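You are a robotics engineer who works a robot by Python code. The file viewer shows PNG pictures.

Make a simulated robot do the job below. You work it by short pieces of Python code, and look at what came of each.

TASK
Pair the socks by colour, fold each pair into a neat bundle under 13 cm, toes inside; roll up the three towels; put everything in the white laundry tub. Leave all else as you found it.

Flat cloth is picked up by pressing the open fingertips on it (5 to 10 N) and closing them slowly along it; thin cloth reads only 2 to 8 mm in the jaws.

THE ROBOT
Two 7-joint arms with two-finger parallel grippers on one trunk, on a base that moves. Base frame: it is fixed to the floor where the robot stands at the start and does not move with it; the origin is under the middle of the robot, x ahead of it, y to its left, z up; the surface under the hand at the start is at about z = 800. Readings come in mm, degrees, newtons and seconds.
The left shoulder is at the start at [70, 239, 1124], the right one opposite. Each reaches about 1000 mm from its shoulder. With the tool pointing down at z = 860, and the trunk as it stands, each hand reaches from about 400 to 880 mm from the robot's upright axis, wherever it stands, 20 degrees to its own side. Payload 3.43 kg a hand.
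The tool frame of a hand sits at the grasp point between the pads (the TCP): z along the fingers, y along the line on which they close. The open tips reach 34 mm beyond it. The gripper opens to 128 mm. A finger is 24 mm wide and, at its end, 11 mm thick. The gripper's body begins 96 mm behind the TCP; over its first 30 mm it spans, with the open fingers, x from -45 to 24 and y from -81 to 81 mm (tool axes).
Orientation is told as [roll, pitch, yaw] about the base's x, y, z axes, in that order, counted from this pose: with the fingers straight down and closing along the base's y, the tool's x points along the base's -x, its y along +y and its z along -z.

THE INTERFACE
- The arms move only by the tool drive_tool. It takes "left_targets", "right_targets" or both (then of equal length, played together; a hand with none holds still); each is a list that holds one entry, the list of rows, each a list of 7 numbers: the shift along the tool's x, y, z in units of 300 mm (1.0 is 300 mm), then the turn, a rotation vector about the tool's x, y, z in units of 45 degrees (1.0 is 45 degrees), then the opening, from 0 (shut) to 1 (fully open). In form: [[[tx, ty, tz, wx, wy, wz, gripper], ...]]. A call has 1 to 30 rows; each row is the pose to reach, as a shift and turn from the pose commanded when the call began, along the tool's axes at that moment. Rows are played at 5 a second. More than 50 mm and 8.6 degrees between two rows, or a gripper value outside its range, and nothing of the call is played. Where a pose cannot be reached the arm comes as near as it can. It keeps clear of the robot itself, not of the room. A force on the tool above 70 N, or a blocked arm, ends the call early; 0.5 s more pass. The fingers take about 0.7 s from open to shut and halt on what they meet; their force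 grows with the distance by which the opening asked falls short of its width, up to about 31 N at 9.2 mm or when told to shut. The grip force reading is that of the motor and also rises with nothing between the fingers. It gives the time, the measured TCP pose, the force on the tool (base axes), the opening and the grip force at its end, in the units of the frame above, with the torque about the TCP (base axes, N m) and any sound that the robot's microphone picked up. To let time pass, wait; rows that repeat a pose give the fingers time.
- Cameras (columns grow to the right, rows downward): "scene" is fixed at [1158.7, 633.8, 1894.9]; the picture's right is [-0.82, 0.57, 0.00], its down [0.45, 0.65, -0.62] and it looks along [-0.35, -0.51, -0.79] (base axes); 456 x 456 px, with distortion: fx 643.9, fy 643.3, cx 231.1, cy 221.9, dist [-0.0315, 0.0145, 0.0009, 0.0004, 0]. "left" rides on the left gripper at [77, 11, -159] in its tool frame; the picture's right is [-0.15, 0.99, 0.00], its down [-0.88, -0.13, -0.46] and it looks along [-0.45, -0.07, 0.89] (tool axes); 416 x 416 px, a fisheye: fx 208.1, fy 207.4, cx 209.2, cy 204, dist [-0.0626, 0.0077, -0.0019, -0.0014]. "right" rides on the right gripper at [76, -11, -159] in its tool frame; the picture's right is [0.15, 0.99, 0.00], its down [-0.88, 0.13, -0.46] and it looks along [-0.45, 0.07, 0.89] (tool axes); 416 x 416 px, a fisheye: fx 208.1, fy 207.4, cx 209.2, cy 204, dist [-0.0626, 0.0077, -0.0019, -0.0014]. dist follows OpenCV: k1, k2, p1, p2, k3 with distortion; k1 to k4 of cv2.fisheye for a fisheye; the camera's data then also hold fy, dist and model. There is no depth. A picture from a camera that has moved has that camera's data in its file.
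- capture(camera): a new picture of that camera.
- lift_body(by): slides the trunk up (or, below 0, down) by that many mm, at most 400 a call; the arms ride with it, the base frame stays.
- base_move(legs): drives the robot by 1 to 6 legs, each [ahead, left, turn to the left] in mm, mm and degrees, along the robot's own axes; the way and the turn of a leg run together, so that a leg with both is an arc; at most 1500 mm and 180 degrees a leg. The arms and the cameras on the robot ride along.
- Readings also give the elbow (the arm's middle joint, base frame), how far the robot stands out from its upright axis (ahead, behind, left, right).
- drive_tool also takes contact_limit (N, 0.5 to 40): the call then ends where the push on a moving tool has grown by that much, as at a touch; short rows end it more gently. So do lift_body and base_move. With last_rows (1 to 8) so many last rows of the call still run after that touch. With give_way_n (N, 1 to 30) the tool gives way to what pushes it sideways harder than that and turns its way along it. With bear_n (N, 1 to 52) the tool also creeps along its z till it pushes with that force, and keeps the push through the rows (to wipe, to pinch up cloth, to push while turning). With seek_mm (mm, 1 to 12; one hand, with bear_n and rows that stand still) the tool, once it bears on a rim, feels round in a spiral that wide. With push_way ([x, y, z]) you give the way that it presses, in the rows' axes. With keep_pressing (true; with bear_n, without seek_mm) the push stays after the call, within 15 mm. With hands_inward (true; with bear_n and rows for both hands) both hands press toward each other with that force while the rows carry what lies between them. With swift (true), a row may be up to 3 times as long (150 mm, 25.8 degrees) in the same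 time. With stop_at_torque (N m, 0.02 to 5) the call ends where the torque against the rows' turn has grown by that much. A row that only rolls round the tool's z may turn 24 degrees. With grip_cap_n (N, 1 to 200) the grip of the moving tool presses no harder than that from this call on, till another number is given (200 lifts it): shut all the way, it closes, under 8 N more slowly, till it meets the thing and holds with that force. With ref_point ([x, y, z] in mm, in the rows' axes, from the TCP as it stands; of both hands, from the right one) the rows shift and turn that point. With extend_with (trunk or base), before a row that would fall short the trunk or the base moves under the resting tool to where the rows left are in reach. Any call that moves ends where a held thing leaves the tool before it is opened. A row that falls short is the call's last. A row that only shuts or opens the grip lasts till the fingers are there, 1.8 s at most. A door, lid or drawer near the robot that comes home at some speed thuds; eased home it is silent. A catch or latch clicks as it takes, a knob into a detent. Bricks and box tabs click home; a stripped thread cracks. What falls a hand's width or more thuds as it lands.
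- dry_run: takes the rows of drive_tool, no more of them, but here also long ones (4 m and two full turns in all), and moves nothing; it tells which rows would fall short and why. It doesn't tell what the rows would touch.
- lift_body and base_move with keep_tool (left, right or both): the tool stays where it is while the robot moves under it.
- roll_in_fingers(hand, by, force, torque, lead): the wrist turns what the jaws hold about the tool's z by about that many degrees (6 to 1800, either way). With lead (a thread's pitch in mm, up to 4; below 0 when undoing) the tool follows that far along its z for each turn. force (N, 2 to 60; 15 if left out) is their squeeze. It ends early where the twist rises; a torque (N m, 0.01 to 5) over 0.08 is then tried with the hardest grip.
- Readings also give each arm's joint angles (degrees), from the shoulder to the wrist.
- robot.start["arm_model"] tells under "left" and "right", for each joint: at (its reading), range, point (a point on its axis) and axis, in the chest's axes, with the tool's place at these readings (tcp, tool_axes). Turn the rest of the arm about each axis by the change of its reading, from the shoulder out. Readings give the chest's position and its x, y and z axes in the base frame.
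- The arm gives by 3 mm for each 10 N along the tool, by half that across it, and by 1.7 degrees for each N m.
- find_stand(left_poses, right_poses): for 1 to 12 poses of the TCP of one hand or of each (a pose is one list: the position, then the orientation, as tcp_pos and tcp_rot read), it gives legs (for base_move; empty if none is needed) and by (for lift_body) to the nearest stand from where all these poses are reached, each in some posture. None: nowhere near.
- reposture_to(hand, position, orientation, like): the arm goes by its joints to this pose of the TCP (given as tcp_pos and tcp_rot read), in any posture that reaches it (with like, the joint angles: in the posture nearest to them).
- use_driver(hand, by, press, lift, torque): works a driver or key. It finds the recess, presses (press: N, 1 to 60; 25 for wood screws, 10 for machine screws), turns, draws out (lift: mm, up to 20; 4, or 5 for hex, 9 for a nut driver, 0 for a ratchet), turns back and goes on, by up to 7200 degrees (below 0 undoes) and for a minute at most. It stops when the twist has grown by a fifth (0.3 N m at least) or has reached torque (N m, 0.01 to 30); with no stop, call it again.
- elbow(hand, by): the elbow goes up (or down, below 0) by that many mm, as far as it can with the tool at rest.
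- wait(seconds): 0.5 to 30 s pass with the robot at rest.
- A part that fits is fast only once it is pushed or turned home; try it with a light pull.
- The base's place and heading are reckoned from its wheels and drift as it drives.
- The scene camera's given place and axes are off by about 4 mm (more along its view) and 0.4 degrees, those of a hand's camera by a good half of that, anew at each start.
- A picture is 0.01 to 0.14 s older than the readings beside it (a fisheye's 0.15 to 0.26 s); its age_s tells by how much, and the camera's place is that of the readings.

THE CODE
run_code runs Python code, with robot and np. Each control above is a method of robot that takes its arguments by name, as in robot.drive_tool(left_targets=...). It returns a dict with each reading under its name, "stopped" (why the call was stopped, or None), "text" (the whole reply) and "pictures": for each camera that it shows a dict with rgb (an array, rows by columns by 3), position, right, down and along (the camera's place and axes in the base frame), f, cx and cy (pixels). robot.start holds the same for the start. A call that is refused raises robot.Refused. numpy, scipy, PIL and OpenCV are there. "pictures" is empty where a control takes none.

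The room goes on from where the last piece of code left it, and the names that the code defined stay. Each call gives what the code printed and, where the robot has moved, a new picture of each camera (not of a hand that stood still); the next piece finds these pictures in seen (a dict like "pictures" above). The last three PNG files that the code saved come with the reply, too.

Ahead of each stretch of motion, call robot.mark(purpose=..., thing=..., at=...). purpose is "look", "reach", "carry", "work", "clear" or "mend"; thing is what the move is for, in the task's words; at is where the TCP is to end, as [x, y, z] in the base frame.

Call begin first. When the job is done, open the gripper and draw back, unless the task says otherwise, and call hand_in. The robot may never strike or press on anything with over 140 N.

Request:
begin()

```text
The code runs in /workdir/runs/start0.
time_s: 0.0
left_tcp_pos: [676.5, 255.5, 1025.2]
left_tcp_rot: [0.0, 0.0, 0.1]
left_ft_force: [0.0, 0.0, 0.0]
left_torque: [0.0, 0.0, 0.0]
left_gripper_width: 128.0
left_grasp_force: 0.0
left_joint angles: [104.9, 37.6, -92.8, 83.6, 100.8, -97.3, 46.5]
left_elbow: [418.0, 475.0, 1215.0]
right_tcp_pos: [699.5, -243.6, 912.4]
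right_tcp_rot: [0.0, 0.1, 0.0]
right_ft_force: [0.0, 0.0, 0.0]
right_torque: [0.0, 0.0, 0.0]
right_gripper_width: 128.0
right_grasp_force: 0.1
right_joint angles: [86.1, 35.1, -78.8, 81.5, -94.6, 98.3, -134.3]
right_elbow: [438.0, -460.0, 1105.0]
trunk travel left (down, up): [-604.0, 336.0]
robot x, y, heading: [-3.2, 3.1, -0.1]
stands out: [760.0, 300.0, 550.0, 540.0]
chest position: [5.5, 0.1, 1123.6]
chest axes: [[1.0, 0.0001, -0.0049], [-0.0001, 1.0, -0.0001], [0.0049, 0.0001, 1.0]]
at 0 s; pictures: scene, right, left
```

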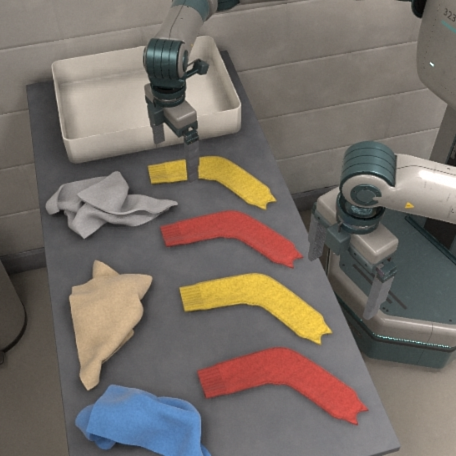

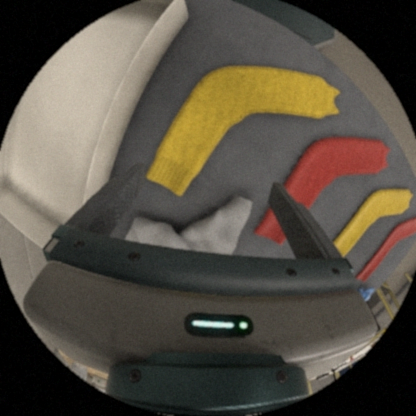

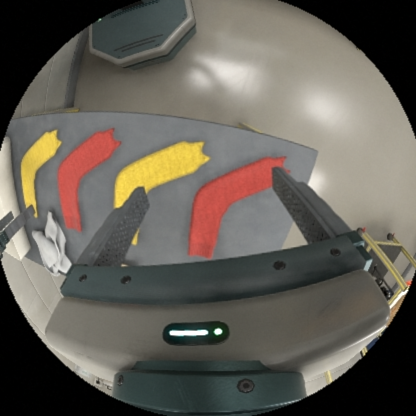

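```python
import numpy as np, cv2
from PIL import Image
print(robot.start.keys())
for k,v in robot.start['pictures'].items():
    print(k,{a:(b if a!='rgb' else b.shape) for a,b in v.items()})
print(robot.start['arm_model'])
print(robot.start['text'])
def up(img,name,s=2.5,box=None):
    im=Image.fromarray(img)
    if box: im=im.crop(box)
    im=im.resize((int(im.width*s),int(im.height*s)),Image.LANCZOS); im.save(name)
for k in ['scene','left','right']:
    up(robot.start['pictures'][k]['rgb'],f'{k}0.png',2.5)
print([m for m in dir(robot) if not m.startswith('_')])
```

```text
dict_keys(['stopped', 'text', 'time_s', 'left_tcp_pos', 'left_tcp_rot', 'left_ft_force', 'left_torque', 'left_gripper_width', 'left_grasp_force', 'left_joint angles', 'left_elbow', 'right_tcp_pos', 'right_tcp_rot', 'right_ft_force', 'right_torque', 'right_gripper_width', 'right_grasp_force', 'right_joint angles', 'right_elbow', 'trunk travel left (down, up)', 'robot x, y, heading', 'stands out', 'chest position', 'chest axes', 'pictures', 'arm_model'])
scene {'position': array([1158.7,  633.8, 1894.9]), 'right': array([-0.8215,  0.5702,  0.    ]), 'down': array([ 0.4478,  0.6451, -0.6192]), 'along': array([-0.3531, -0.5087, -0.7852]), 'f': 643.9, 'cx': 231.1, 'cy': 221.9, 'fy': 643.3, 'dist': array([-0.0315,  0.0145,  0.0009,  0.0004,  0.    ]), 'model': 'radial', 'age_s': 0.025, 'rgb': (456, 456, 3)}
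right {'position': array([ 624. , -254.7, 1072.5]), 'right': array([-1.462e-01,  9.893e-01,  4.000e-04]), 'down': array([0.8807, 0.13  , 0.4554]), 'along': array([ 0.4504,  0.0669, -0.8904]), 'f': 208.1, 'cx': 209.2, 'cy': 204.0, 'fy': 207.4, 'dist': array([-0.0626,  0.0077, -0.0019, -0.0014]), 'model': 'fisheye', 'age_s': 0.215, 'rgb': (416, 416, 3)}
left {'position': array([ 599.6,  265.8, 1184.5]), 'right': array([ 1.455e-01,  9.893e-01, -2.000e-04]), 'down': array([ 0.88  , -0.1293,  0.4569]), 'along': array([ 0.452 , -0.0667, -0.8895]), 'f': 208.1, 'cx': 209.2, 'cy': 204.0, 'fy': 207.4, 'dist': array([-0.0626,  0.0077, -0.0019, -0.0014]), 'model': 'fisheye', 'age_s': 0.187, 'rgb': (416, 416, 3)}
{'left': {'at': [104.87, 37.59, -92.81, 83.63, 100.85, -97.28, 46.54], 'range': [[-66.0, 170.0], [-23.0, 147.0], [-147.0, 147.0], [2.0, 144.0], [-164.0, 164.0], [-115.0, 115.0], [-172.0, 172.0]], 'point': [[64.5, 163.2, 0.7], [64.5, 239.4, 0.7], [162.8, 317.8, 27.3], [411.8, 474.8, 93.1], [507.9, 420.1, 113.8], [664.0, 255.5, 144.5], [664.6, 255.5, 89.5]], 'axis': [[0.0, -1.0, -0.0001], [-0.2613, -0.0001, 0.9652], [-0.7649, -0.6099, -0.2071], [0.2321, 0.0389, -0.9719], [-0.682, 0.719, -0.1341], [-0.7248, -0.6889, -0.0071], [-0.0103, 0.0006, 0.9999]], 'slides': [False, False, False, False, False, False, False], 'tcp': [666.5, 255.4, -91.5], 'tool_axes': [[-0.9999, -0.0014, -0.0103], [-0.0014, 1.0, -0.0006], [0.0103, -0.0006, -0.9999]]}, 'right': {'at': [86.15, 35.14, -78.8, 81.54, -94.63, 98.25, -134.27], 'range': [[-66.0, 170.0], [-23.0, 147.0], [-147.0, 147.0], [2.0, 144.0], [-164.0, 164.0], [-115.0, 115.0], [-172.0, 172.0]], 'point': [[64.5, -163.4, 0.7], [64.5, -239.5, 0.7], [169.4, -313.5, -5.9], [433.0, -459.9, -16.0], [530.8, -406.0, -2.3], [688.6, -243.8, 31.9], [689.1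, -243.8, -23.1]], 'axis': [[0.0, -1.0, -0.0001], [-0.0623, 0.0001, -0.9981], [0.8162, -0.5756, -0.051], [-0.0504, -0.1589, 0.986], [0.6894, 0.7088, 0.1495], [-0.7162, 0.6979, -0.006], [0.0085, 0.0001, -1.0]], 'slides': [False, False, False, False, False, False, False], 'tcp': [690.6, -243.7, -204.1], 'tool_axes': [[-1.0, -0.0002, -0.0085], [-0.0002, 1.0, 0.0001], [0.0085, 0.0001, -1.0]]}}
time_s: 0.0
left_tcp_pos: [676.5, 255.5, 1025.2]
left_tcp_rot: [0.0, 0.0, 0.1]
left_ft_force: [0.0, 0.0, 0.0]
left_torque: [0.0, 0.0, 0.0]
left_gripper_width: 128.0
left_grasp_force: 0.0
left_joint angles: [104.9, 37.6, -92.8, 83.6, 100.8, -97.3, 46.5]
left_elbow: [418.0, 475.0, 1215.0]
right_tcp_pos: [699.5, -243.6, 912.4]
right_tcp_rot: [0.0, 0.1, 0.0]
right_ft_force: [0.0, 0.0, 0.0]
right_torque: [0.0, 0.0, 0.0]
right_gripper_width: 128.0
right_grasp_force: 0.1
right_joint angles: [86.1, 35.1, -78.8, 81.5, -94.6, 98.3, -134.3]
right_elbow: [438.0, -460.0, 1105.0]
trunk travel left (down, up): [-604.0, 336.0]
robot x, y, heading: [-3.2, 3.1, -0.1]
stands out: [760.0, 300.0, 550.0, 540.0]
chest position: [5.5, 0.1, 1123.6]
chest axes: [[1.0, 0.0001, -0.0049], [-0.0001, 1.0, -0.0001], [0.0049, 0.0001, 1.0]]
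['Refused', 'start']
at 0 s; pictures: scene0.png, left0.png, right0.png
```

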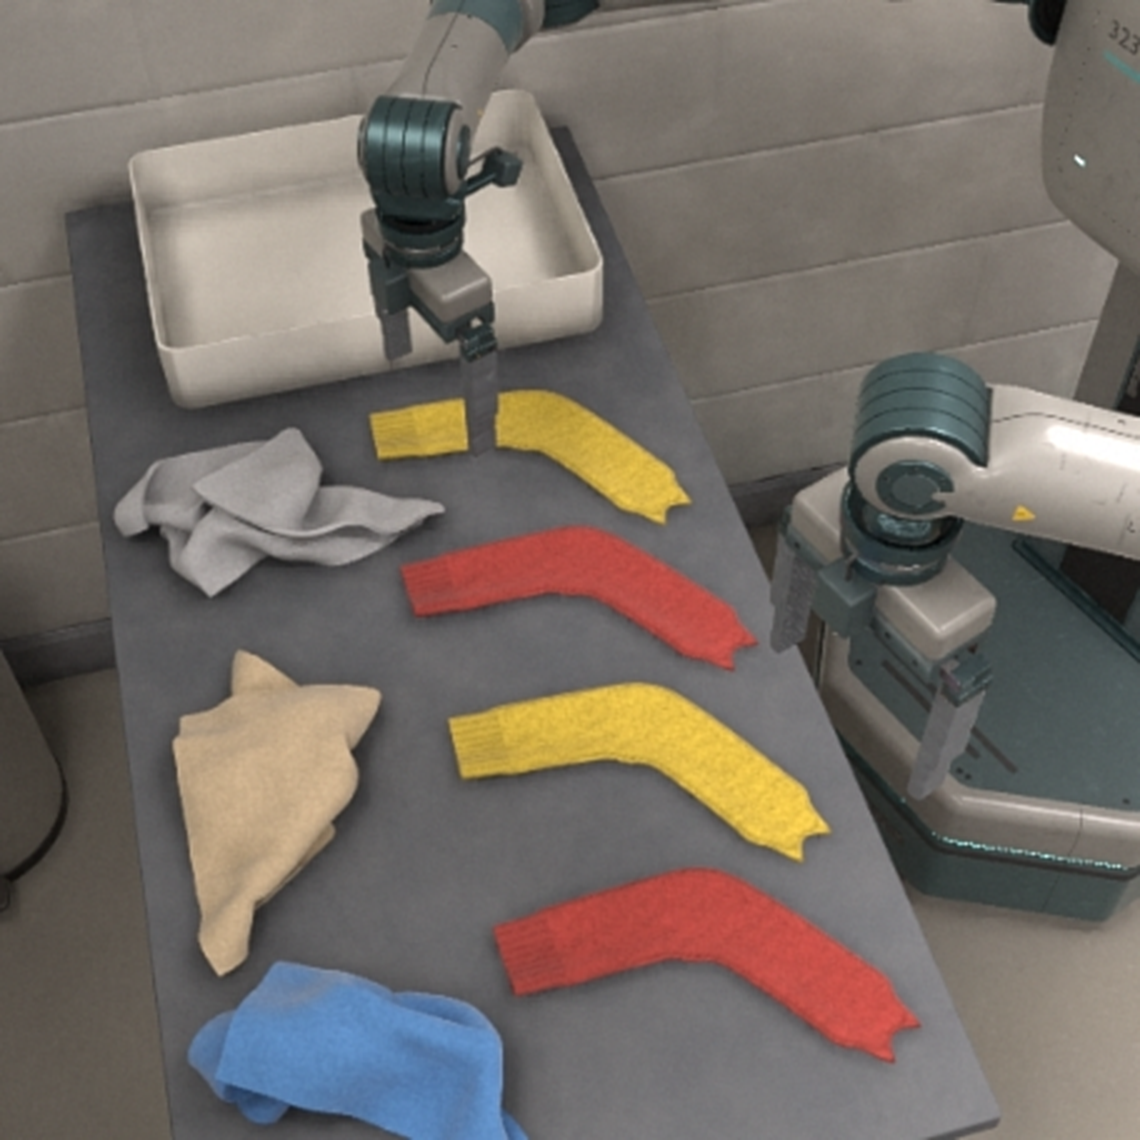

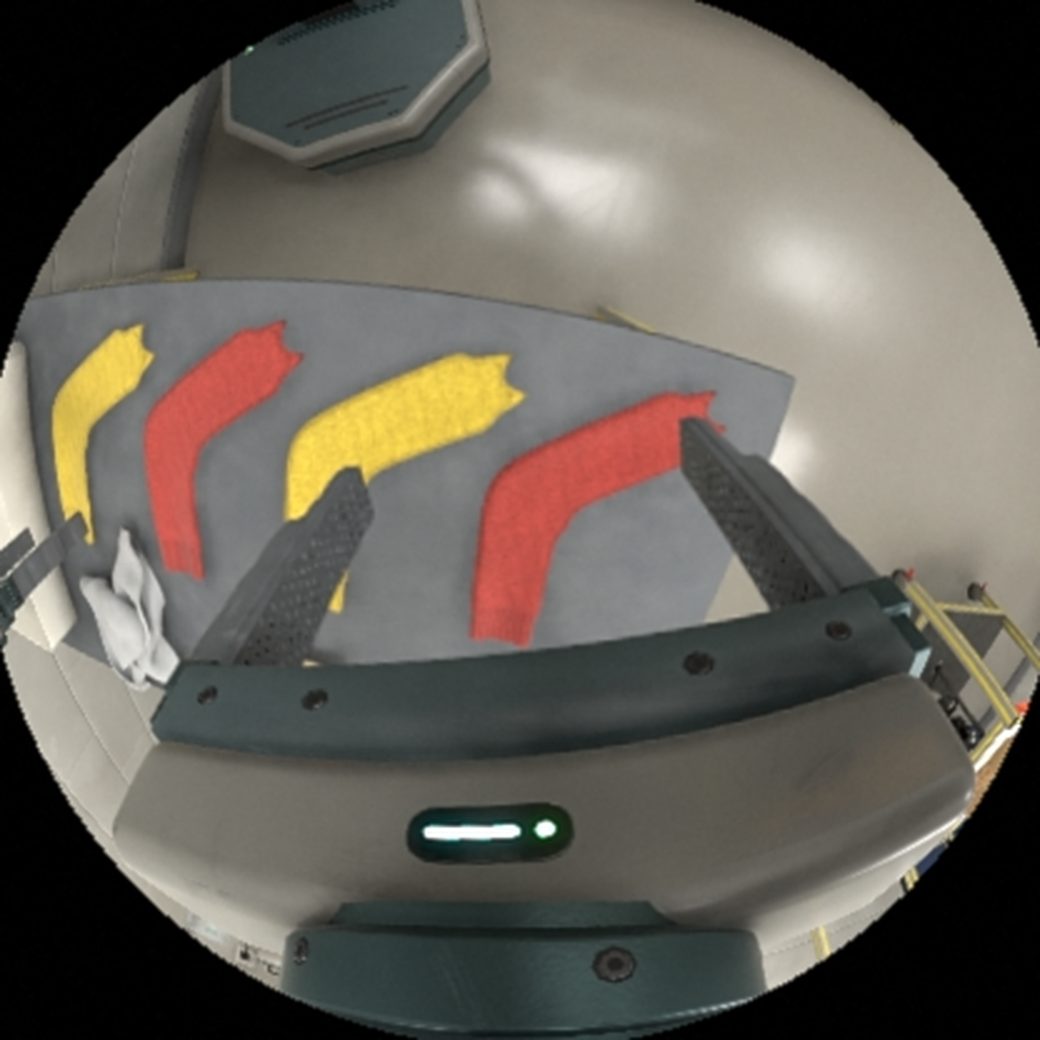

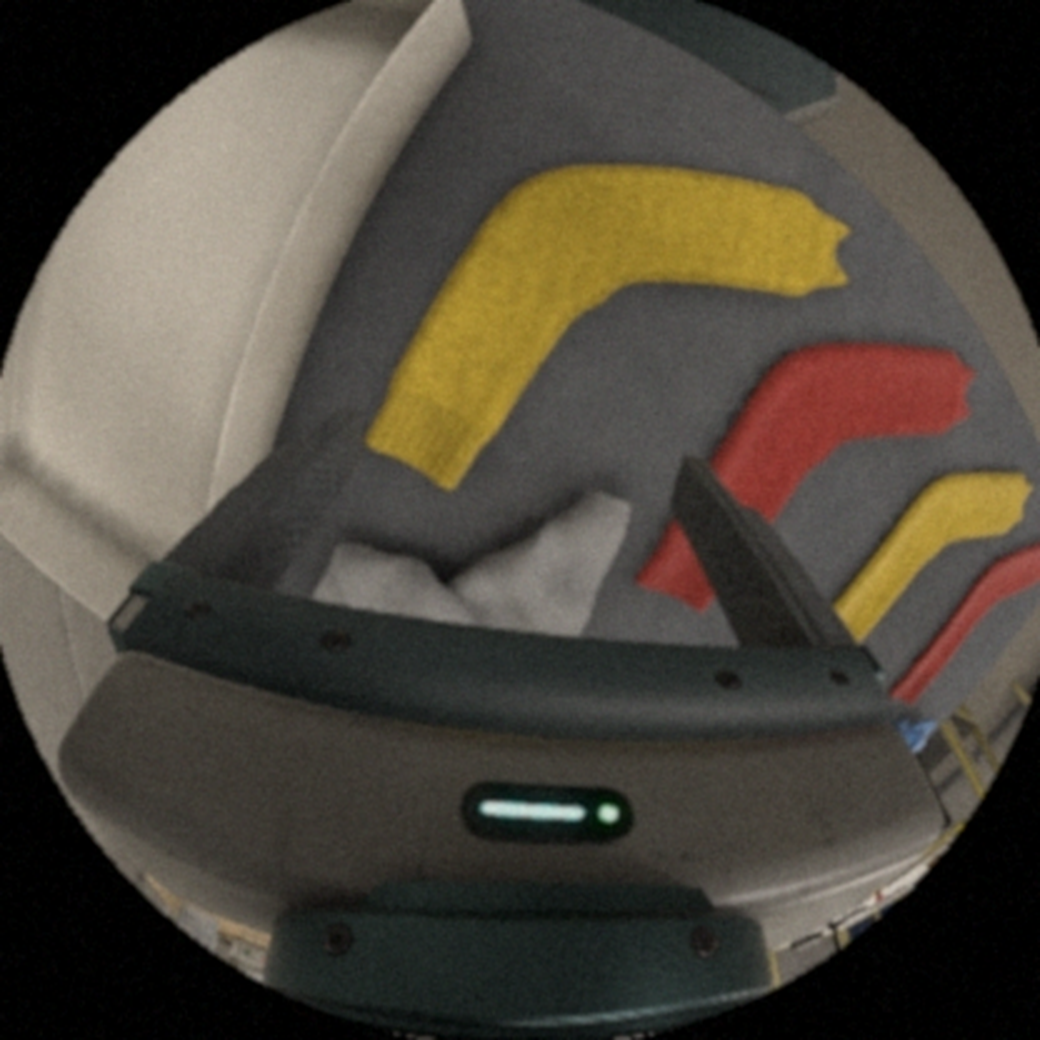

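```python
from PIL import ImageDraw
def proj(cam,P):
    P=np.asarray(P,float); d=P-cam['position']
    R=np.array([cam['right'],cam['down'],cam['along']])
    c=d@R.T
    x,y,z=c[...,0],c[...,1],c[...,2]
    k=cam['dist']
    if cam['model']=='fisheye':
        r=np.hypot(x,y); th=np.arctan2(r,z)
        td=th*(1+k[0]*th**2+k[1]*th**4+k[2]*th**6+k[3]*th**8)
        s=td/np.maximum(r,1e-9)
        u=cam['f']*x*s+cam['cx']; v=cam['fy']*y*s+cam['cy']
        bad=th>1.35
        u=np.where(bad,-1000,u); v=np.where(bad,-1000,v)
    else:
        a=x/z;b=y/z;r2=a*a+b*b
        rad=1+k[0]*r2+k[1]*r2**2+k[4]*r2**3
        ad=a*rad+2*k[2]*a*b+k[3]*(r2+2*a*a); bd=b*rad+k[2]*(r2+2*b*b)+2*k[3]*a*b
        u=cam['f']*ad+cam['cx']; v=cam['fy']*bd+cam['cy']
    return np.stack([u,v],-1)
def ray(cam,uv):
    uv=np.asarray(uv,float).reshape(-1,1,2)
    K=np.array([[cam['f'],0,cam['cx']],[0,cam['fy'],cam['cy']],[0,0,1]])
    k=np.array(cam['dist'],float)
    if cam['model']=='fisheye':
        a=(uv[:,0,0]-cam['cx'])/cam['f']; b=(uv[:,0,1]-cam['cy'])/cam['fy']
        td=np.hypot(a,b); th=td.copy()
        for _ in range(30):
            th=td/(1+k[0]*th**2+k[1]*th**4+k[2]*th**6+k[3]*th**8)
        s=np.sin(th)/np.maximum(td,1e-9)
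        d=np.stack([a*s,b*s,np.cos(th)],-1)
    else:
        p=cv2.undistortPoints(uv,K,k).reshape(-1,2)
        d=np.c_[p,np.ones(len(p))]
    R=np.array([cam['right'],cam['down'],cam['along']])
    d=d@R
    return d/np.linalg.norm(d,axis=1,keepdims=True)
def bp(cam,uv,z=800):
    d=ray(cam,uv); t=(z-cam['position'][2])/d[:,2]
    return (cam['position']+d*t[:,None]).squeeze()
def tri(obs):
    A=np.zeros((3,3));b=np.zeros(3)
    for cam,uv in obs:
        d=ray(cam,uv)[0]; M=np.eye(3)-np.outer(d,d); A+=M; b+=M@cam['position']
    p=np.linalg.solve(A,b)
    err=[np.linalg.norm(np.cross(p-cam['position'],ray(cam,uv)[0])) for cam,uv in obs]
    return p,np.round(err,1)
# top view: up = +x, left = +y
def top(cam,name=None,z=800,xr=(400,1100),yr=(-800,520),s=1.0,grid=50,marks=None):
    xs=xr[1]-np.arange(int((xr[1]-xr[0])*s))/s; ys=yr[1]-np.arange(int((yr[1]-yr[0])*s))/s
    X,Y=np.meshgrid(xs,ys,indexing='ij')
    uv=proj(cam,np.stack([X,Y,np.full_like(X,z)],-1)).astype(np.float32)
    im=cv2.remap(cam['rgb'],uv[...,0],uv[...,1],cv2.INTER_CUBIC)
    raw=im.copy()
    if name:
        I=Image.fromarray(im); D=ImageDraw.Draw(I,'RGBA')
        if grid:
            for x in range(int(np.ceil(xr[0]/grid))*grid,int(xr[1])+1,grid):
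                r=(xr[1]-x)*s; D.line([(0,r),(I.width,r)],fill=(0,255,255,90 if x%100==0 else 35)); D.text((2,r+1),str(x),fill=(0,255,0,255))
            for y in range(int(np.ceil(yr[0]/grid))*grid,int(yr[1])+1,grid):
                c=(yr[1]-y)*s; D.line([(c,0),(c,I.height)],fill=(0,255,255,90 if y%100==0 else 35)); D.text((c+2,2),str(y),fill=(0,255,0,255))
        if marks is not None:
            for m in marks:
                r=(xr[1]-m[0])*s;c=(yr[1]-m[1])*s; D.ellipse([c-3,r-3,c+3,r+3],outline=(255,0,255,255),width=2)
        I.save(name)
    return raw
S0=robot.start['pictures']
top(S0['scene'],'t_scene.png'); top(S0['left'],'t_left.png'); top(S0['right'],'t_right.png');
```

```text
at 0 s; pictures: t_scene.png, t_left.png, t_right.png
```

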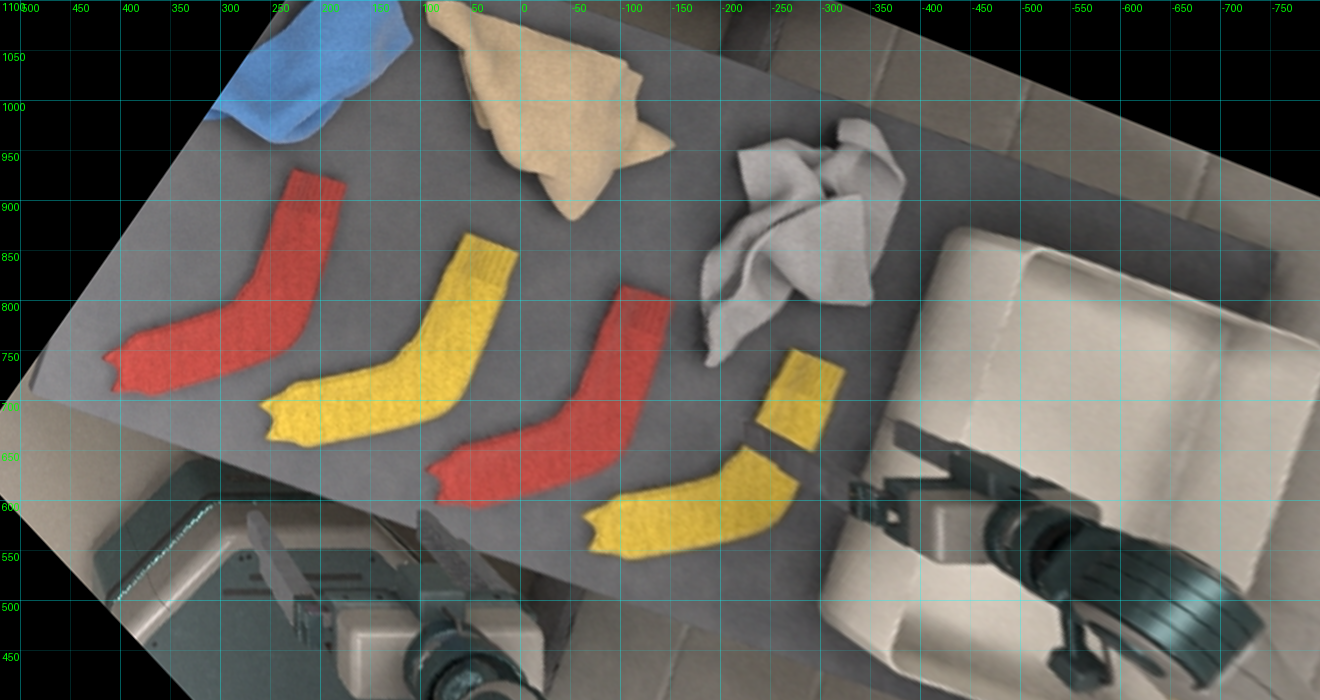

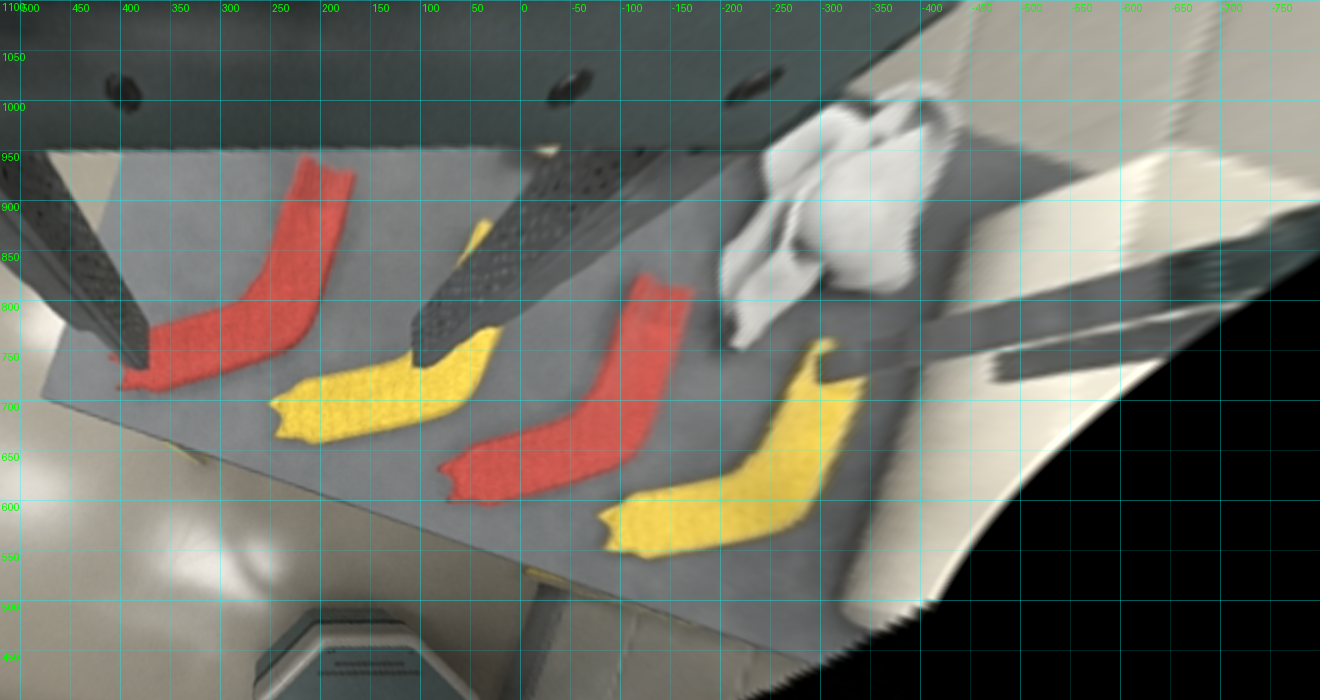

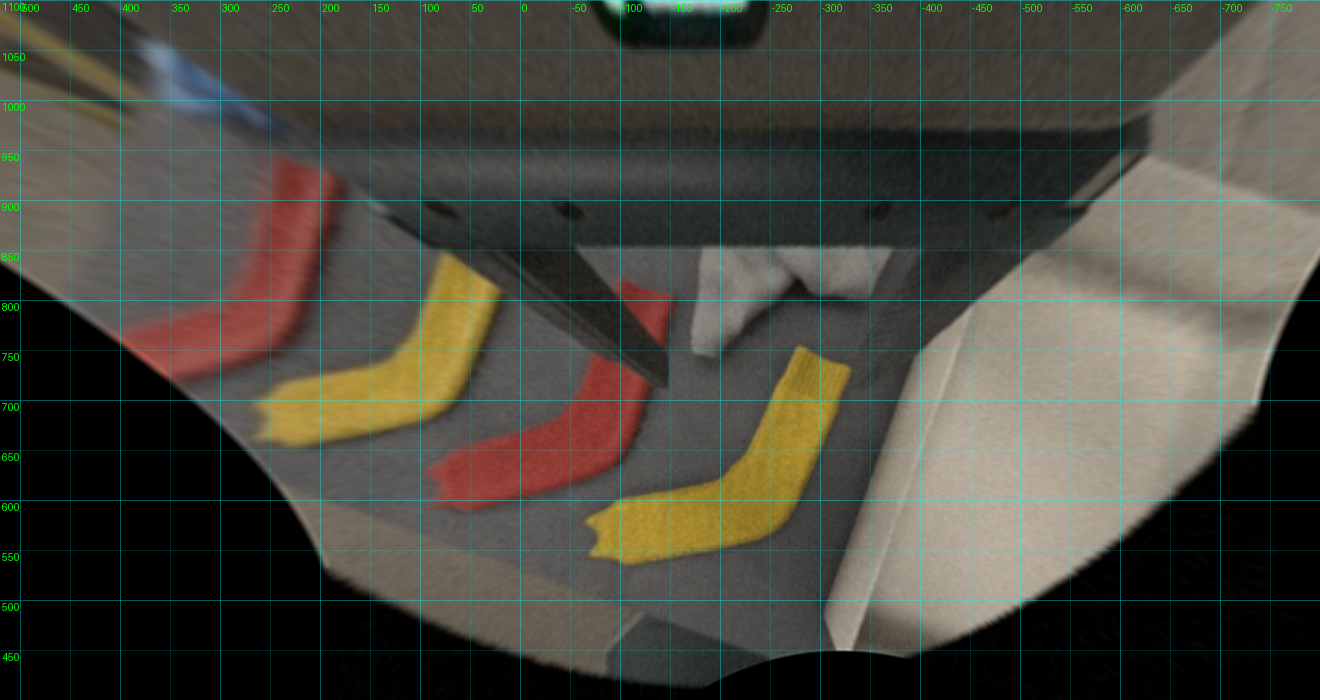

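```python
sc,lc,rc=S0['scene'],S0['left'],S0['right']
f=lambda p:(np.array(p)+0.5)/2.5-0.5
# toe spikes / cuff corners
print(tri([(sc,f((692,503))),(lc,f((143,325))),(rc,f((851,231)))]))
print(tri([(sc,f((664,523))),(lc,f((155,353))),(rc,f((849,283)))]))
print(tri([(sc,f((831,831))),(lc,f((513,354)))]))
print(tri([(sc,f((802,861))),(lc,f((525,397)))]))
print(tri([(sc,f((494,928))),(lc,f((472,636)))]))
print(tri([(sc,f((516,995))),(lc,f((528,646)))]))
print(tri([(sc,f((369,414))),(rc,f((366,441)))]))
print(tri([(sc,f((379,460))),(rc,f((451,491)))]))
print('table corner',tri([(sc,f((999,1119))),(lc,f((795,377)))]))
for p in [(999,1119),(568,127),(66,214),(172,1138)]:
    print(bp(sc,f(p),805))
print('wall floor',bp(lc,f((185,265)),0),bp(lc,f((222,90)),0),bp(sc,f((20,690)),0),bp(sc,f((760,535)),0))
print('base',[bp(lc,f(p),z) for p,z in [((325,172),30),((430,148),30),((490,80),30),((225,125),250),((300,163),250),((410,135),250),((485,55),250)]])
print('tub')
for z in (880,900,920):
    print(z,[np.round(bp(sc,f(p),z)) for p in [(130,160),(520,90),(603,265),(165,350)]])
print([np.round(bp(sc,f(p),803)) for p in [(185,407),(598,328)]])
```

```text
(array([550.55122021, -70.53685651, 806.00597116]), array([6.3, 6. , 3.2]))
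(array([583.0312735 , -65.51741379, 804.07282588]), array([4.9, 4.4, 2.2]))
(array([662.24475339, 251.43819085, 800.06360819]), array([3.6, 3.6]))
(array([696.68709377, 256.66523921, 799.07649635]), array([5.1, 5.1]))
(array([917.39042621, 172.82534295, 806.0272668 ]), array([4.5, 4.5]))
(array([933.79726521, 225.48464949, 809.71384666]), array([5.3, 5.3]))
(array([ 730.33637094, -329.73517468,  796.86598467]), array([1.8, 1.8]))
(array([ 753.27678486, -275.42020295,  797.95424349]), array([3.7, 3.7]))
table corner (array([705.76699497, 487.34391478, 787.84445455]), array([1., 1.]))
[712.03681018 490.25172829 805.        ]
[ 336.77852411 -570.56073254  805.        ]
[ 848.54073944 -749.79722747  805.        ]
[1178.60147269  182.18248095  805.        ]
wall floor [ 343.48245608 -604.93771564    0.        ] [-161.22107145 -432.11975771    0.        ] [1092.22210819 -844.90192714    0.        ] [ 5.81123417e+01 -4.69609936e+02 -2.27373675e-13]
base [array([ 256.93948762, -142.86255149,   30.        ]), array([270.00791061, 106.49452533,  30.        ]), array([111.11574447, 261.81927225,  30.        ]), array([ 106.49040714, -278.65804256,  250.        ]), array([ 282.61059868, -113.58054433,  250.        ]), array([294.87672415, 104.73762037, 250.        ]), array([139.7838916 , 261.99559902, 250.        ])]
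tub
880 [array([ 783., -695.,  880.]), array([ 399., -568.,  880.]), array([ 485., -296.,  880.]), array([ 873., -428.,  880.])]
900 [array([ 791., -669.,  900.]), array([ 414., -544.,  900.]), array([ 499., -278.,  900.]), array([ 878., -407.,  900.])]
920 [array([ 798., -643.,  920.]), array([ 429., -521.,  920.]), array([ 512., -259.,  920.]), array([ 884., -386.,  920.])]
[array([ 869., -429.,  803.]), array([ 491., -295.,  803.])]
at 0 s; pictures: none, as the robot has not moved
```

```python
from scipy.spatial.transform import Rotation as Rot, Slerp
ANG=-19.4
RT=Rot.from_euler('z',ANG,degrees=True).as_matrix()   # table axes -> base axes
def T2B(p): return np.asarray(p,float)@RT.T
def B2T(p): return np.asarray(p,float)@RT
def camT(cam,off=(0,0,0)):
    c=dict(cam)
    for k in ['position','right','down','along']: c[k]=B2T(cam[k])
    c['position']=c['position']+np.array(off)
    return c
top(camT(sc),'t_scene.png',z=803,xr=(450,1120),yr=(-480,740),s=1.2);
top(camT(sc),'t_scene2.png',z=815,xr=(730,1100),yr=(-130,700),s=1.8);
```

```text
at 0 s; pictures: t_scene.png, t_scene2.png
```

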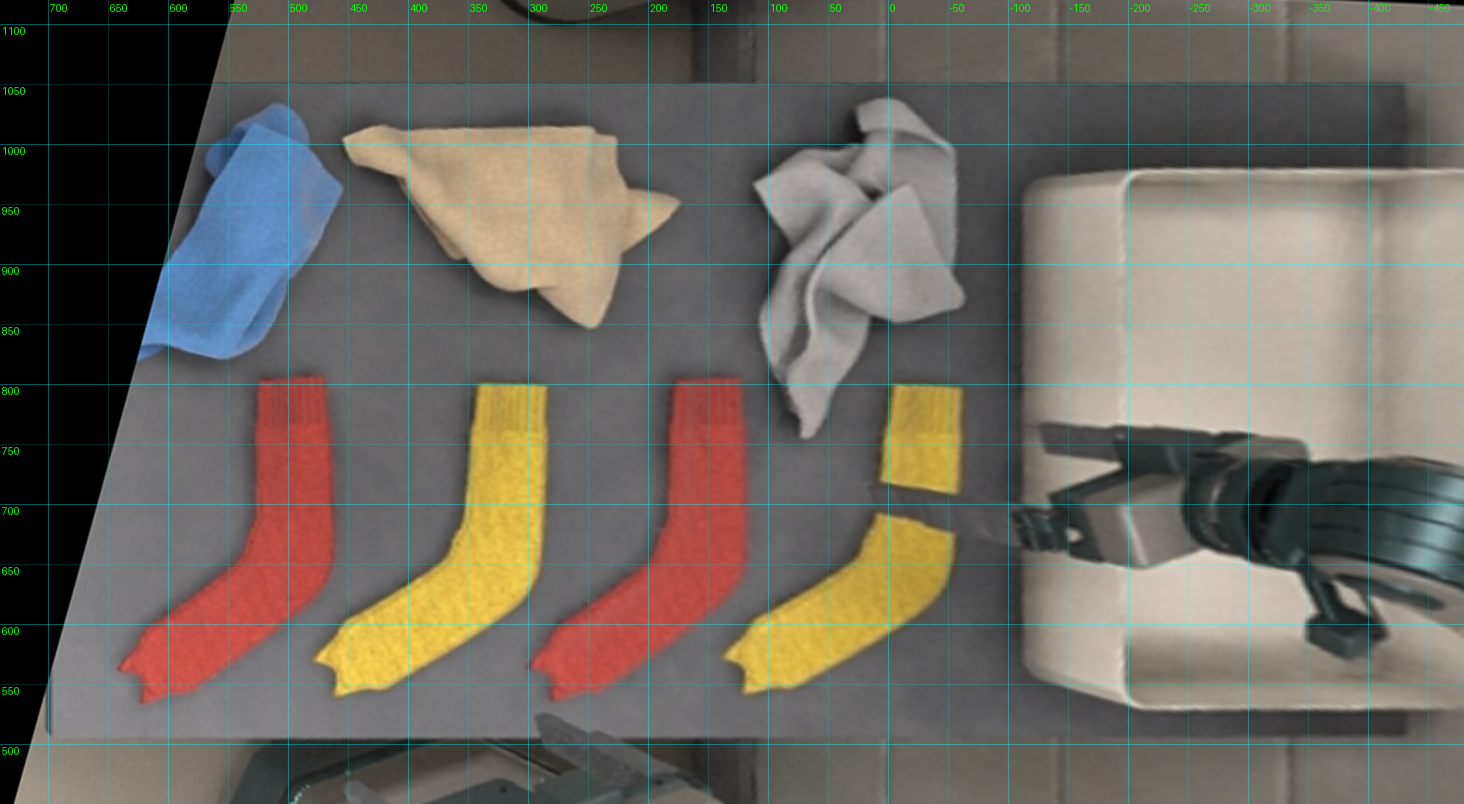

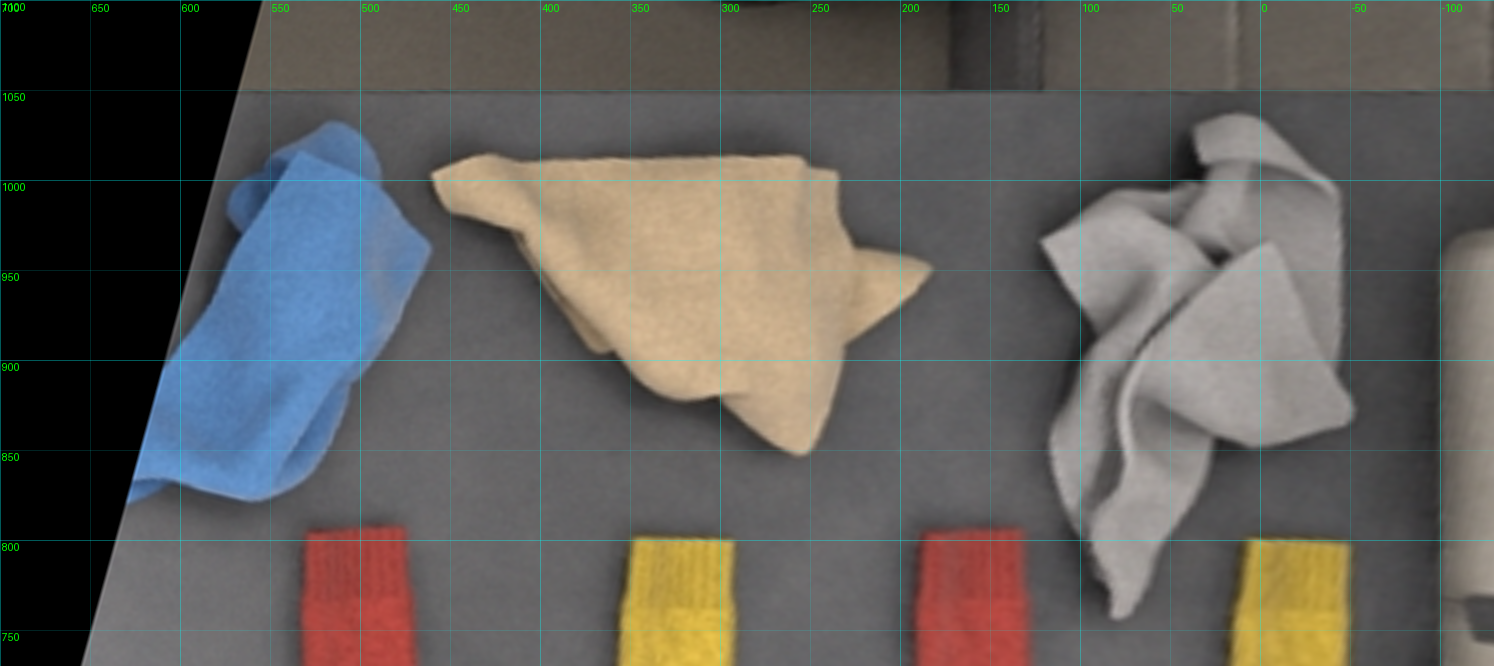

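```python
R0=np.diag([-1.,1,-1])
def rpy2R(rpy): return Rot.from_euler('xyz',rpy,degrees=True).as_matrix()@R0
def R2rpy(R): return Rot.from_matrix(R@R0.T).as_euler('xyz',degrees=True)
def rot(axis,deg):
    a={'x':[1,0,0],'y':[0,1,0],'z':[0,0,1]}[axis] if isinstance(axis,str) else axis
    a=np.array(a,float); return Rot.from_rotvec(a/np.linalg.norm(a)*np.radians(deg)).as_matrix()
def down(yaw): return rot('z',yaw)@R0     # in table axes
ST=dict(robot.start)
def upd(r):
    for k,v in r.items():
        if k not in('pictures','text'): ST[k]=v
    return r
def pose(h):   # table frame
    return B2T(ST[h+'_tcp_pos']), RT.T@rpy2R(ST[h+'_tcp_rot'])
def basepose(p,R): return [float(x) for x in list(T2B(p))+list(R2rpy(RT@R))]
AM=robot.start['arm_model']
def fk(h,q,full=False):
    m=AM[h]; R=np.eye(3); t=np.zeros(3); pts=[];axs=[]
    for i in range(7):
        a=np.array(m['axis'][i]);p=np.array(m['point'][i])
        pts.append(R@p+t); axs.append(R@a)
        Ri=Rot.from_rotvec(a/np.linalg.norm(a)*np.radians(q[i]-m['at'][i])).as_matrix()
        t=R@(p-Ri@p)+t; R=R@Ri
    P=R@np.array(m['tcp'])+t; Rt=R@np.array(m['tool_axes']).T
    return (P,Rt,np.array(pts),np.array(axs)) if full else (P,Rt)
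def ik(h,P,R,q0,it=80):
    q=np.array(q0,float); rg=np.array(AM[h]['range'])
    for _ in range(it):
        p,Rt,pts,axs=fk(h,q,True)
        e=np.r_[(P-p)/300,Rot.from_matrix(R@Rt.T).as_rotvec()]
        if np.linalg.norm(e)<1e-3: break
        J=np.vstack([np.cross(axs,p-pts).T/300,axs.T])
        mid=rg.mean(1);hw=(rg[:,1]-rg[:,0])/2; x=(q-mid)/hw
        W=np.diag(1/(1+20*np.abs(x)**12))
        Jp=W@J.T@np.linalg.inv(J@W@J.T+1e-3*np.eye(6))
        dq=Jp@e+(np.eye(7)-Jp@J)@(-0.1*x**7)
        dq*=min(1,0.3/np.abs(dq).max())
        q=np.clip(q+np.degrees(dq),rg[:,0]+1,rg[:,1]-1)
    return q,np.linalg.norm(e[:3])*300,np.degrees(np.linalg.norm(e[3:]))
def chk(h,p,R,stand,q0=None,cz=1124):
    q0=ST[h+'_joint angles'] if q0 is None else q0
    q,e1,e2=ik(h,np.array(p)-np.array([stand[0]+5,stand[1],cz]),R,q0)
    el=fk(h,q,True)[2][3]+np.array([stand[0]+5,stand[1],cz])
    print(h,p,np.round(q),round(e1,1),round(e2,1),'elbow',np.round(el)); return q
for stand in [(100,230),(160,230)]:
    print(stand)
    chk('left',(572,95,835),down(29),stand)
    chk('right',(770,-32,835),down(90),stand)
    chk('right',(770,497,835),down(90),stand)
    chk('left',(570,600,835),down(29),stand)
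    chk('left',(1010,530,835),down(0),stand)
    chk('right',(1030,10,835),down(0),stand)
    chk('right',(650,-260,900),down(0),stand)
    chk('right',(880,-260,850),down(0),stand)
    chk('left',(600,330,835),down(90),stand)
    chk('left',(600,330,835),down(-90),stand)
```

```text
(100, 230)
left (572, 95, 835) [ 88.  -1. -97.  99.  88. -83. 129.] 0.0 0.0 elbow [ 597.  430. 1111.]
right (770, -32, 835) [  91.   40. -100.   89.  -90.   80. -171.] 5.1 49.8 elbow [ 520. -258. 1124.]
right (770, 497, 835) [  86.  -22.  -94.   28.  -91.   83. -171.] 77.2 48.4 elbow [ 553.  181. 1095.]
left (570, 600, 835) [ 87.  69. -96. 124.  84. -83.  85.] 0.0 0.0 elbow [ 354.  857. 1113.]
left (1010, 530, 835) [ 86.  13. -93.  20.  92. -80.   7.] 60.3 4.4 elbow [ 593.  534. 1096.]
right (1030, 10, 835) [  86.    8.  -92.   20.  -90.   79. -164.] 72.3 8.5 elbow [ 597.  -34. 1095.]
right (650, -260, 900) [  83.   70.  -79.  101.  -91.   95. -150.] 0.0 0.0 elbow [ 344. -402. 1110.]
right (880, -260, 850) [  87.   35.  -90.   35.  -90.   86. -171.] 3.0 8.7 elbow [ 540. -227. 1105.]
left (600, 330, 835) [  65.   28.  -68.  118.   75. -108.  171.] 0.8 2.0 elbow [530. 646. 972.]
left (600, 330, 835) [ 86.  31. -94. 118.  84. -87.  -3.] 0.2 0.0 elbow [ 551.  664. 1095.]
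(160, 230)
left (572, 95, 835) [ 88.  -2. -97. 108.  87. -83. 139.] 0.0 0.0 elbow [ 656.  420. 1111.]
right (770, -32, 835) [  94.   44. -105.  102.  -90.   77. -171.] 4.4 41.7 elbow [ 558. -287. 1143.]
right (770, 497, 835) [  86.  -22.  -95.   45.  -91.   85. -171.] 17.9 31.7 elbow [ 614.  181. 1098.]
left (570, 600, 835) [ 87.  74. -97. 134.  83. -83.  89.] 0.0 0.0 elbow [ 376.  873. 1114.]
left (1010, 530, 835) [ 85.  11. -86.  14.  86. -85.   3.] 39.6 6.2 elbow [ 655.  517. 1094.]
right (1030, 10, 835) [  86.    9.  -92.   23.  -90.   83. -166.] 27.2 4.8 elbow [ 657.  -43. 1096.]
right (650, -260, 900) [  81.   77.  -78.  112.  -90.   94. -146.] 0.1 0.0 elbow [ 353. -421. 1112.]
right (880, -260, 850) [  87.   47.  -92.   60.  -89.   86. -167.] 0.4 0.1 elbow [ 545. -301. 1110.]
left (600, 330, 835) [  60.   28.  -65.  128.   75. -113.  171.] 1.8 10.4 elbow [578. 645. 945.]
left (600, 330, 835) [ 85.  32. -95. 129.  83. -87.   7.] 0.0 0.0 elbow [ 610.  667. 1094.]
at 0 s; pictures: none, as the robot has not moved
```

```python
for stand in [(160,285),(190,275)]:
    print(stand)
    chk('left',(572,95,835),down(29),stand)
    chk('right',(770,-32,835),down(-90),stand)
    chk('right',(770,497,835),down(-90),stand)
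    chk('left',(570,600,835),down(29),stand)
    chk('left',(1010,530,835),down(0),stand)
    chk('right',(965,0,835),down(-90),stand)
    chk('right',(650,-260,900),down(0),stand)
    chk('right',(880,-260,850),down(-90),stand)
L=[basepose((572,95,835),down(29)),basepose((570,600,835),down(29)),basepose((1000,530,835),down(0))]
Rr=[basepose((770,-32,835),down(-90)),basepose((770,497,835),down(-90)),basepose((880,-260,850),down(-90))]
print(robot.find_stand(left_poses=L,right_poses=Rr))
```

```text
(160, 285)
left (572, 95, 835) [ 88.  -9. -97.  99.  88. -83. 137.] 0.1 0.0 elbow [ 647.  423. 1111.]
right (770, -32, 835) [ 75.  50. -77. 100. -99.  93. -42.] 0.1 0.0 elbow [ 522. -262. 1057.]
right (770, 497, 835) [  81.  -15.  -84.   57. -102.   92.  -19.] 0.1 0.0 elbow [ 630.  189. 1066.]
left (570, 600, 835) [ 87.  67. -97. 137.  82. -84. 100.] 0.1 0.0 elbow [ 429.  905. 1111.]
left (1010, 530, 835) [ 85.   6. -86.  14.  85. -86.   7.] 20.4 3.1 elbow [ 658.  540. 1094.]
right (965, 0, 835) [  81.   21.  -77.   42. -103.   91.  -71.] 0.1 0.0 elbow [ 637.  -82. 1073.]
right (650, -260, 900) [  81.   80.  -78.  106.  -91.   94. -155.] 0.1 0.0 elbow [ 332. -372. 1115.]
right (880, -260, 850) [ 81.  47. -76.  51. -99.  92. -87.] 0.0 0.0 elbow [ 542. -246. 1082.]
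(190, 275)
left (572, 95, 835) [ 89.  -9. -97. 104.  87. -83. 143.] 0.0 0.0 elbow [ 677.  414. 1112.]
right (770, -32, 835) [ 75.  52. -78. 106. -98.  93. -37.] 0.0 0.0 elbow [ 542. -282. 1059.]
right (770, 497, 835) [  81.  -15.  -85.   62. -101.   93.  -13.] 0.1 0.0 elbow [ 660.  177. 1063.]
left (570, 600, 835) [ 86.  70. -97. 141.  81. -85. 100.] 0.3 0.0 elbow [ 433.  907. 1108.]
left (1010, 530, 835) [ 86.  16. -91.  33.  90. -86.  17.] 0.0 0.0 elbow [ 680.  599. 1096.]
right (965, 0, 835) [  80.   27.  -77.   56. -102.   92.  -62.] 0.1 0.0 elbow [ 652. -129. 1065.]
right (650, -260, 900) [  79.   84.  -77.  112.  -90.   93. -152.] 0.1 0.0 elbow [ 337. -387. 1118.]
right (880, -260, 850) [ 79.  52. -76.  63. -98.  92. -80.] 0.0 0.0 elbow [ 543. -284. 1079.]
{'stopped': None, 'text': 'legs: [[450.0, 75.0, 0.0], [0.0, 0.0, -15.0]]\nby: 200.0', 'legs': [[450.0, 75.0, 0.0], [0.0, 0.0, -15.0]], 'by': 200.0, 'pictures': {}}
at 0 s; pictures: scene
```

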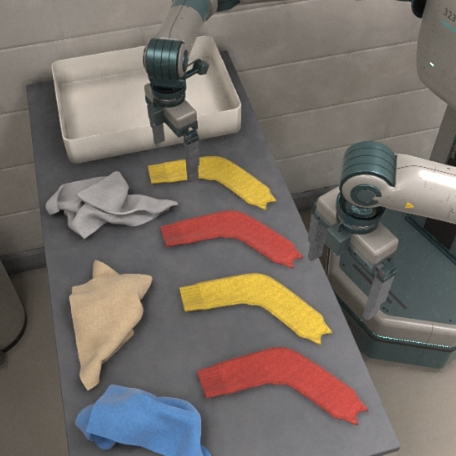

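```python
def mark(purpose,thing,p): robot.mark(purpose=purpose,thing=thing,at=[float(round(x)) for x in T2B(p)])
def show(r,hs=('left','right')):
    print('t',r.get('time_s'),'stopped',r.get('stopped'))
    for h in hs:
        p,R=pose(h)
        print(' ',h,np.round(p,1),np.round(R2rpy(R),1),'w',ST[h+'_gripper_width'],'g',ST[h+'_grasp_force'],'F',np.round(B2T(ST[h+'_ft_force']),1),'q',np.round(ST[h+'_joint angles']))
mark('reach','yellow socks',(875,36,912))
r=upd(robot.base_move(legs=[[224,245,-19.3]]))
print(r['text']); show(r); print(B2T(list(ST['robot x, y, heading'][:2])+[0]))
```

```text
time_s: 2.9
left_tcp_pos: [989.6, 216.4, 1025.4]
left_tcp_rot: [0.0, 0.0, -19.8]
left_ft_force: [0.6, -0.5, -0.3]
left_torque: [0.08, 0.12, 0.01]
left_gripper_width: 128.0
left_grasp_force: 0.0
left_joint angles: [104.9, 37.6, -92.8, 83.6, 100.9, -97.3, 46.6]
left_elbow: [821.0, 511.0, 1215.0]
right_tcp_pos: [841.8, -260.8, 912.6]
right_tcp_rot: [0.0, 0.1, -19.8]
right_ft_force: [0.7, 0.8, -0.5]
right_torque: [-0.14, 0.1, -0.01]
right_gripper_width: 128.0
right_grasp_force: 0.0
right_joint angles: [86.1, 35.2, -78.8, 81.6, -94.6, 98.3, -134.3]
right_elbow: [523.0, -376.0, 1105.0]
trunk travel left (down, up): [-604.0, 336.0]
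robot x, y, heading: [264.8, 202.9, -19.9]
stands out: [750.0, 300.0, 550.0, 540.0]
chest position: [272.0, 204.1, 1123.6]
chest axes: [[0.9406, -0.3395, -0.0046], [0.3395, 0.9406, 0.0], [0.0043, -0.0016, 1.0]]
t 2.9 stopped None
  left [ 861.5  532.8 1025.4] [ 0.   0.  -0.4] w 128.0 g 0.0 F [ 0.7 -0.3 -0.3] q [105.  38. -93.  84. 101. -97.  47.]
  right [880.6  33.6 912.6] [ 0.   0.1 -0.4] w 128.0 g 0.0 F [ 0.4  1.  -0.5] q [  86.   35.  -79.   82.  -95.   98. -134.]
[182.36986617 279.33614502   0.        ]
at 3 s; pictures: scene, right, left
```

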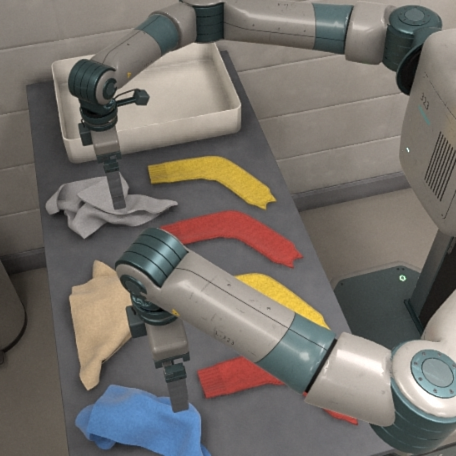

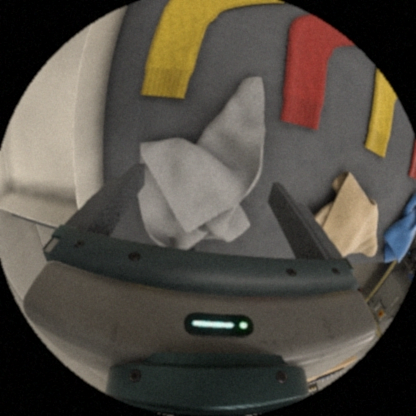

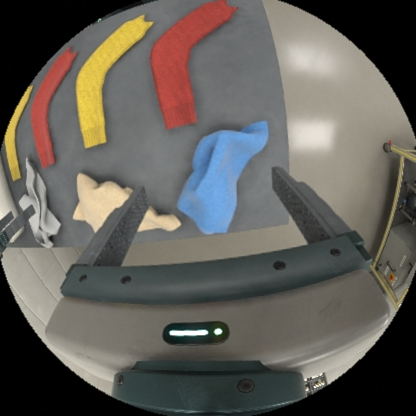

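```python
S1=dict(seen)
top(camT(S1['left']),'a.png',z=803,xr=(500,1080),yr=(-130,740),s=1.5);
top(camT(S1['right']),'b.png',z=803,xr=(500,1080),yr=(-200,500),s=1.5);
top(camT(S1['scene']),'c.png',z=803,xr=(500,1080),yr=(-200,500),s=1.5);
```

```text
at 3 s; pictures: a.png, b.png, c.png
```

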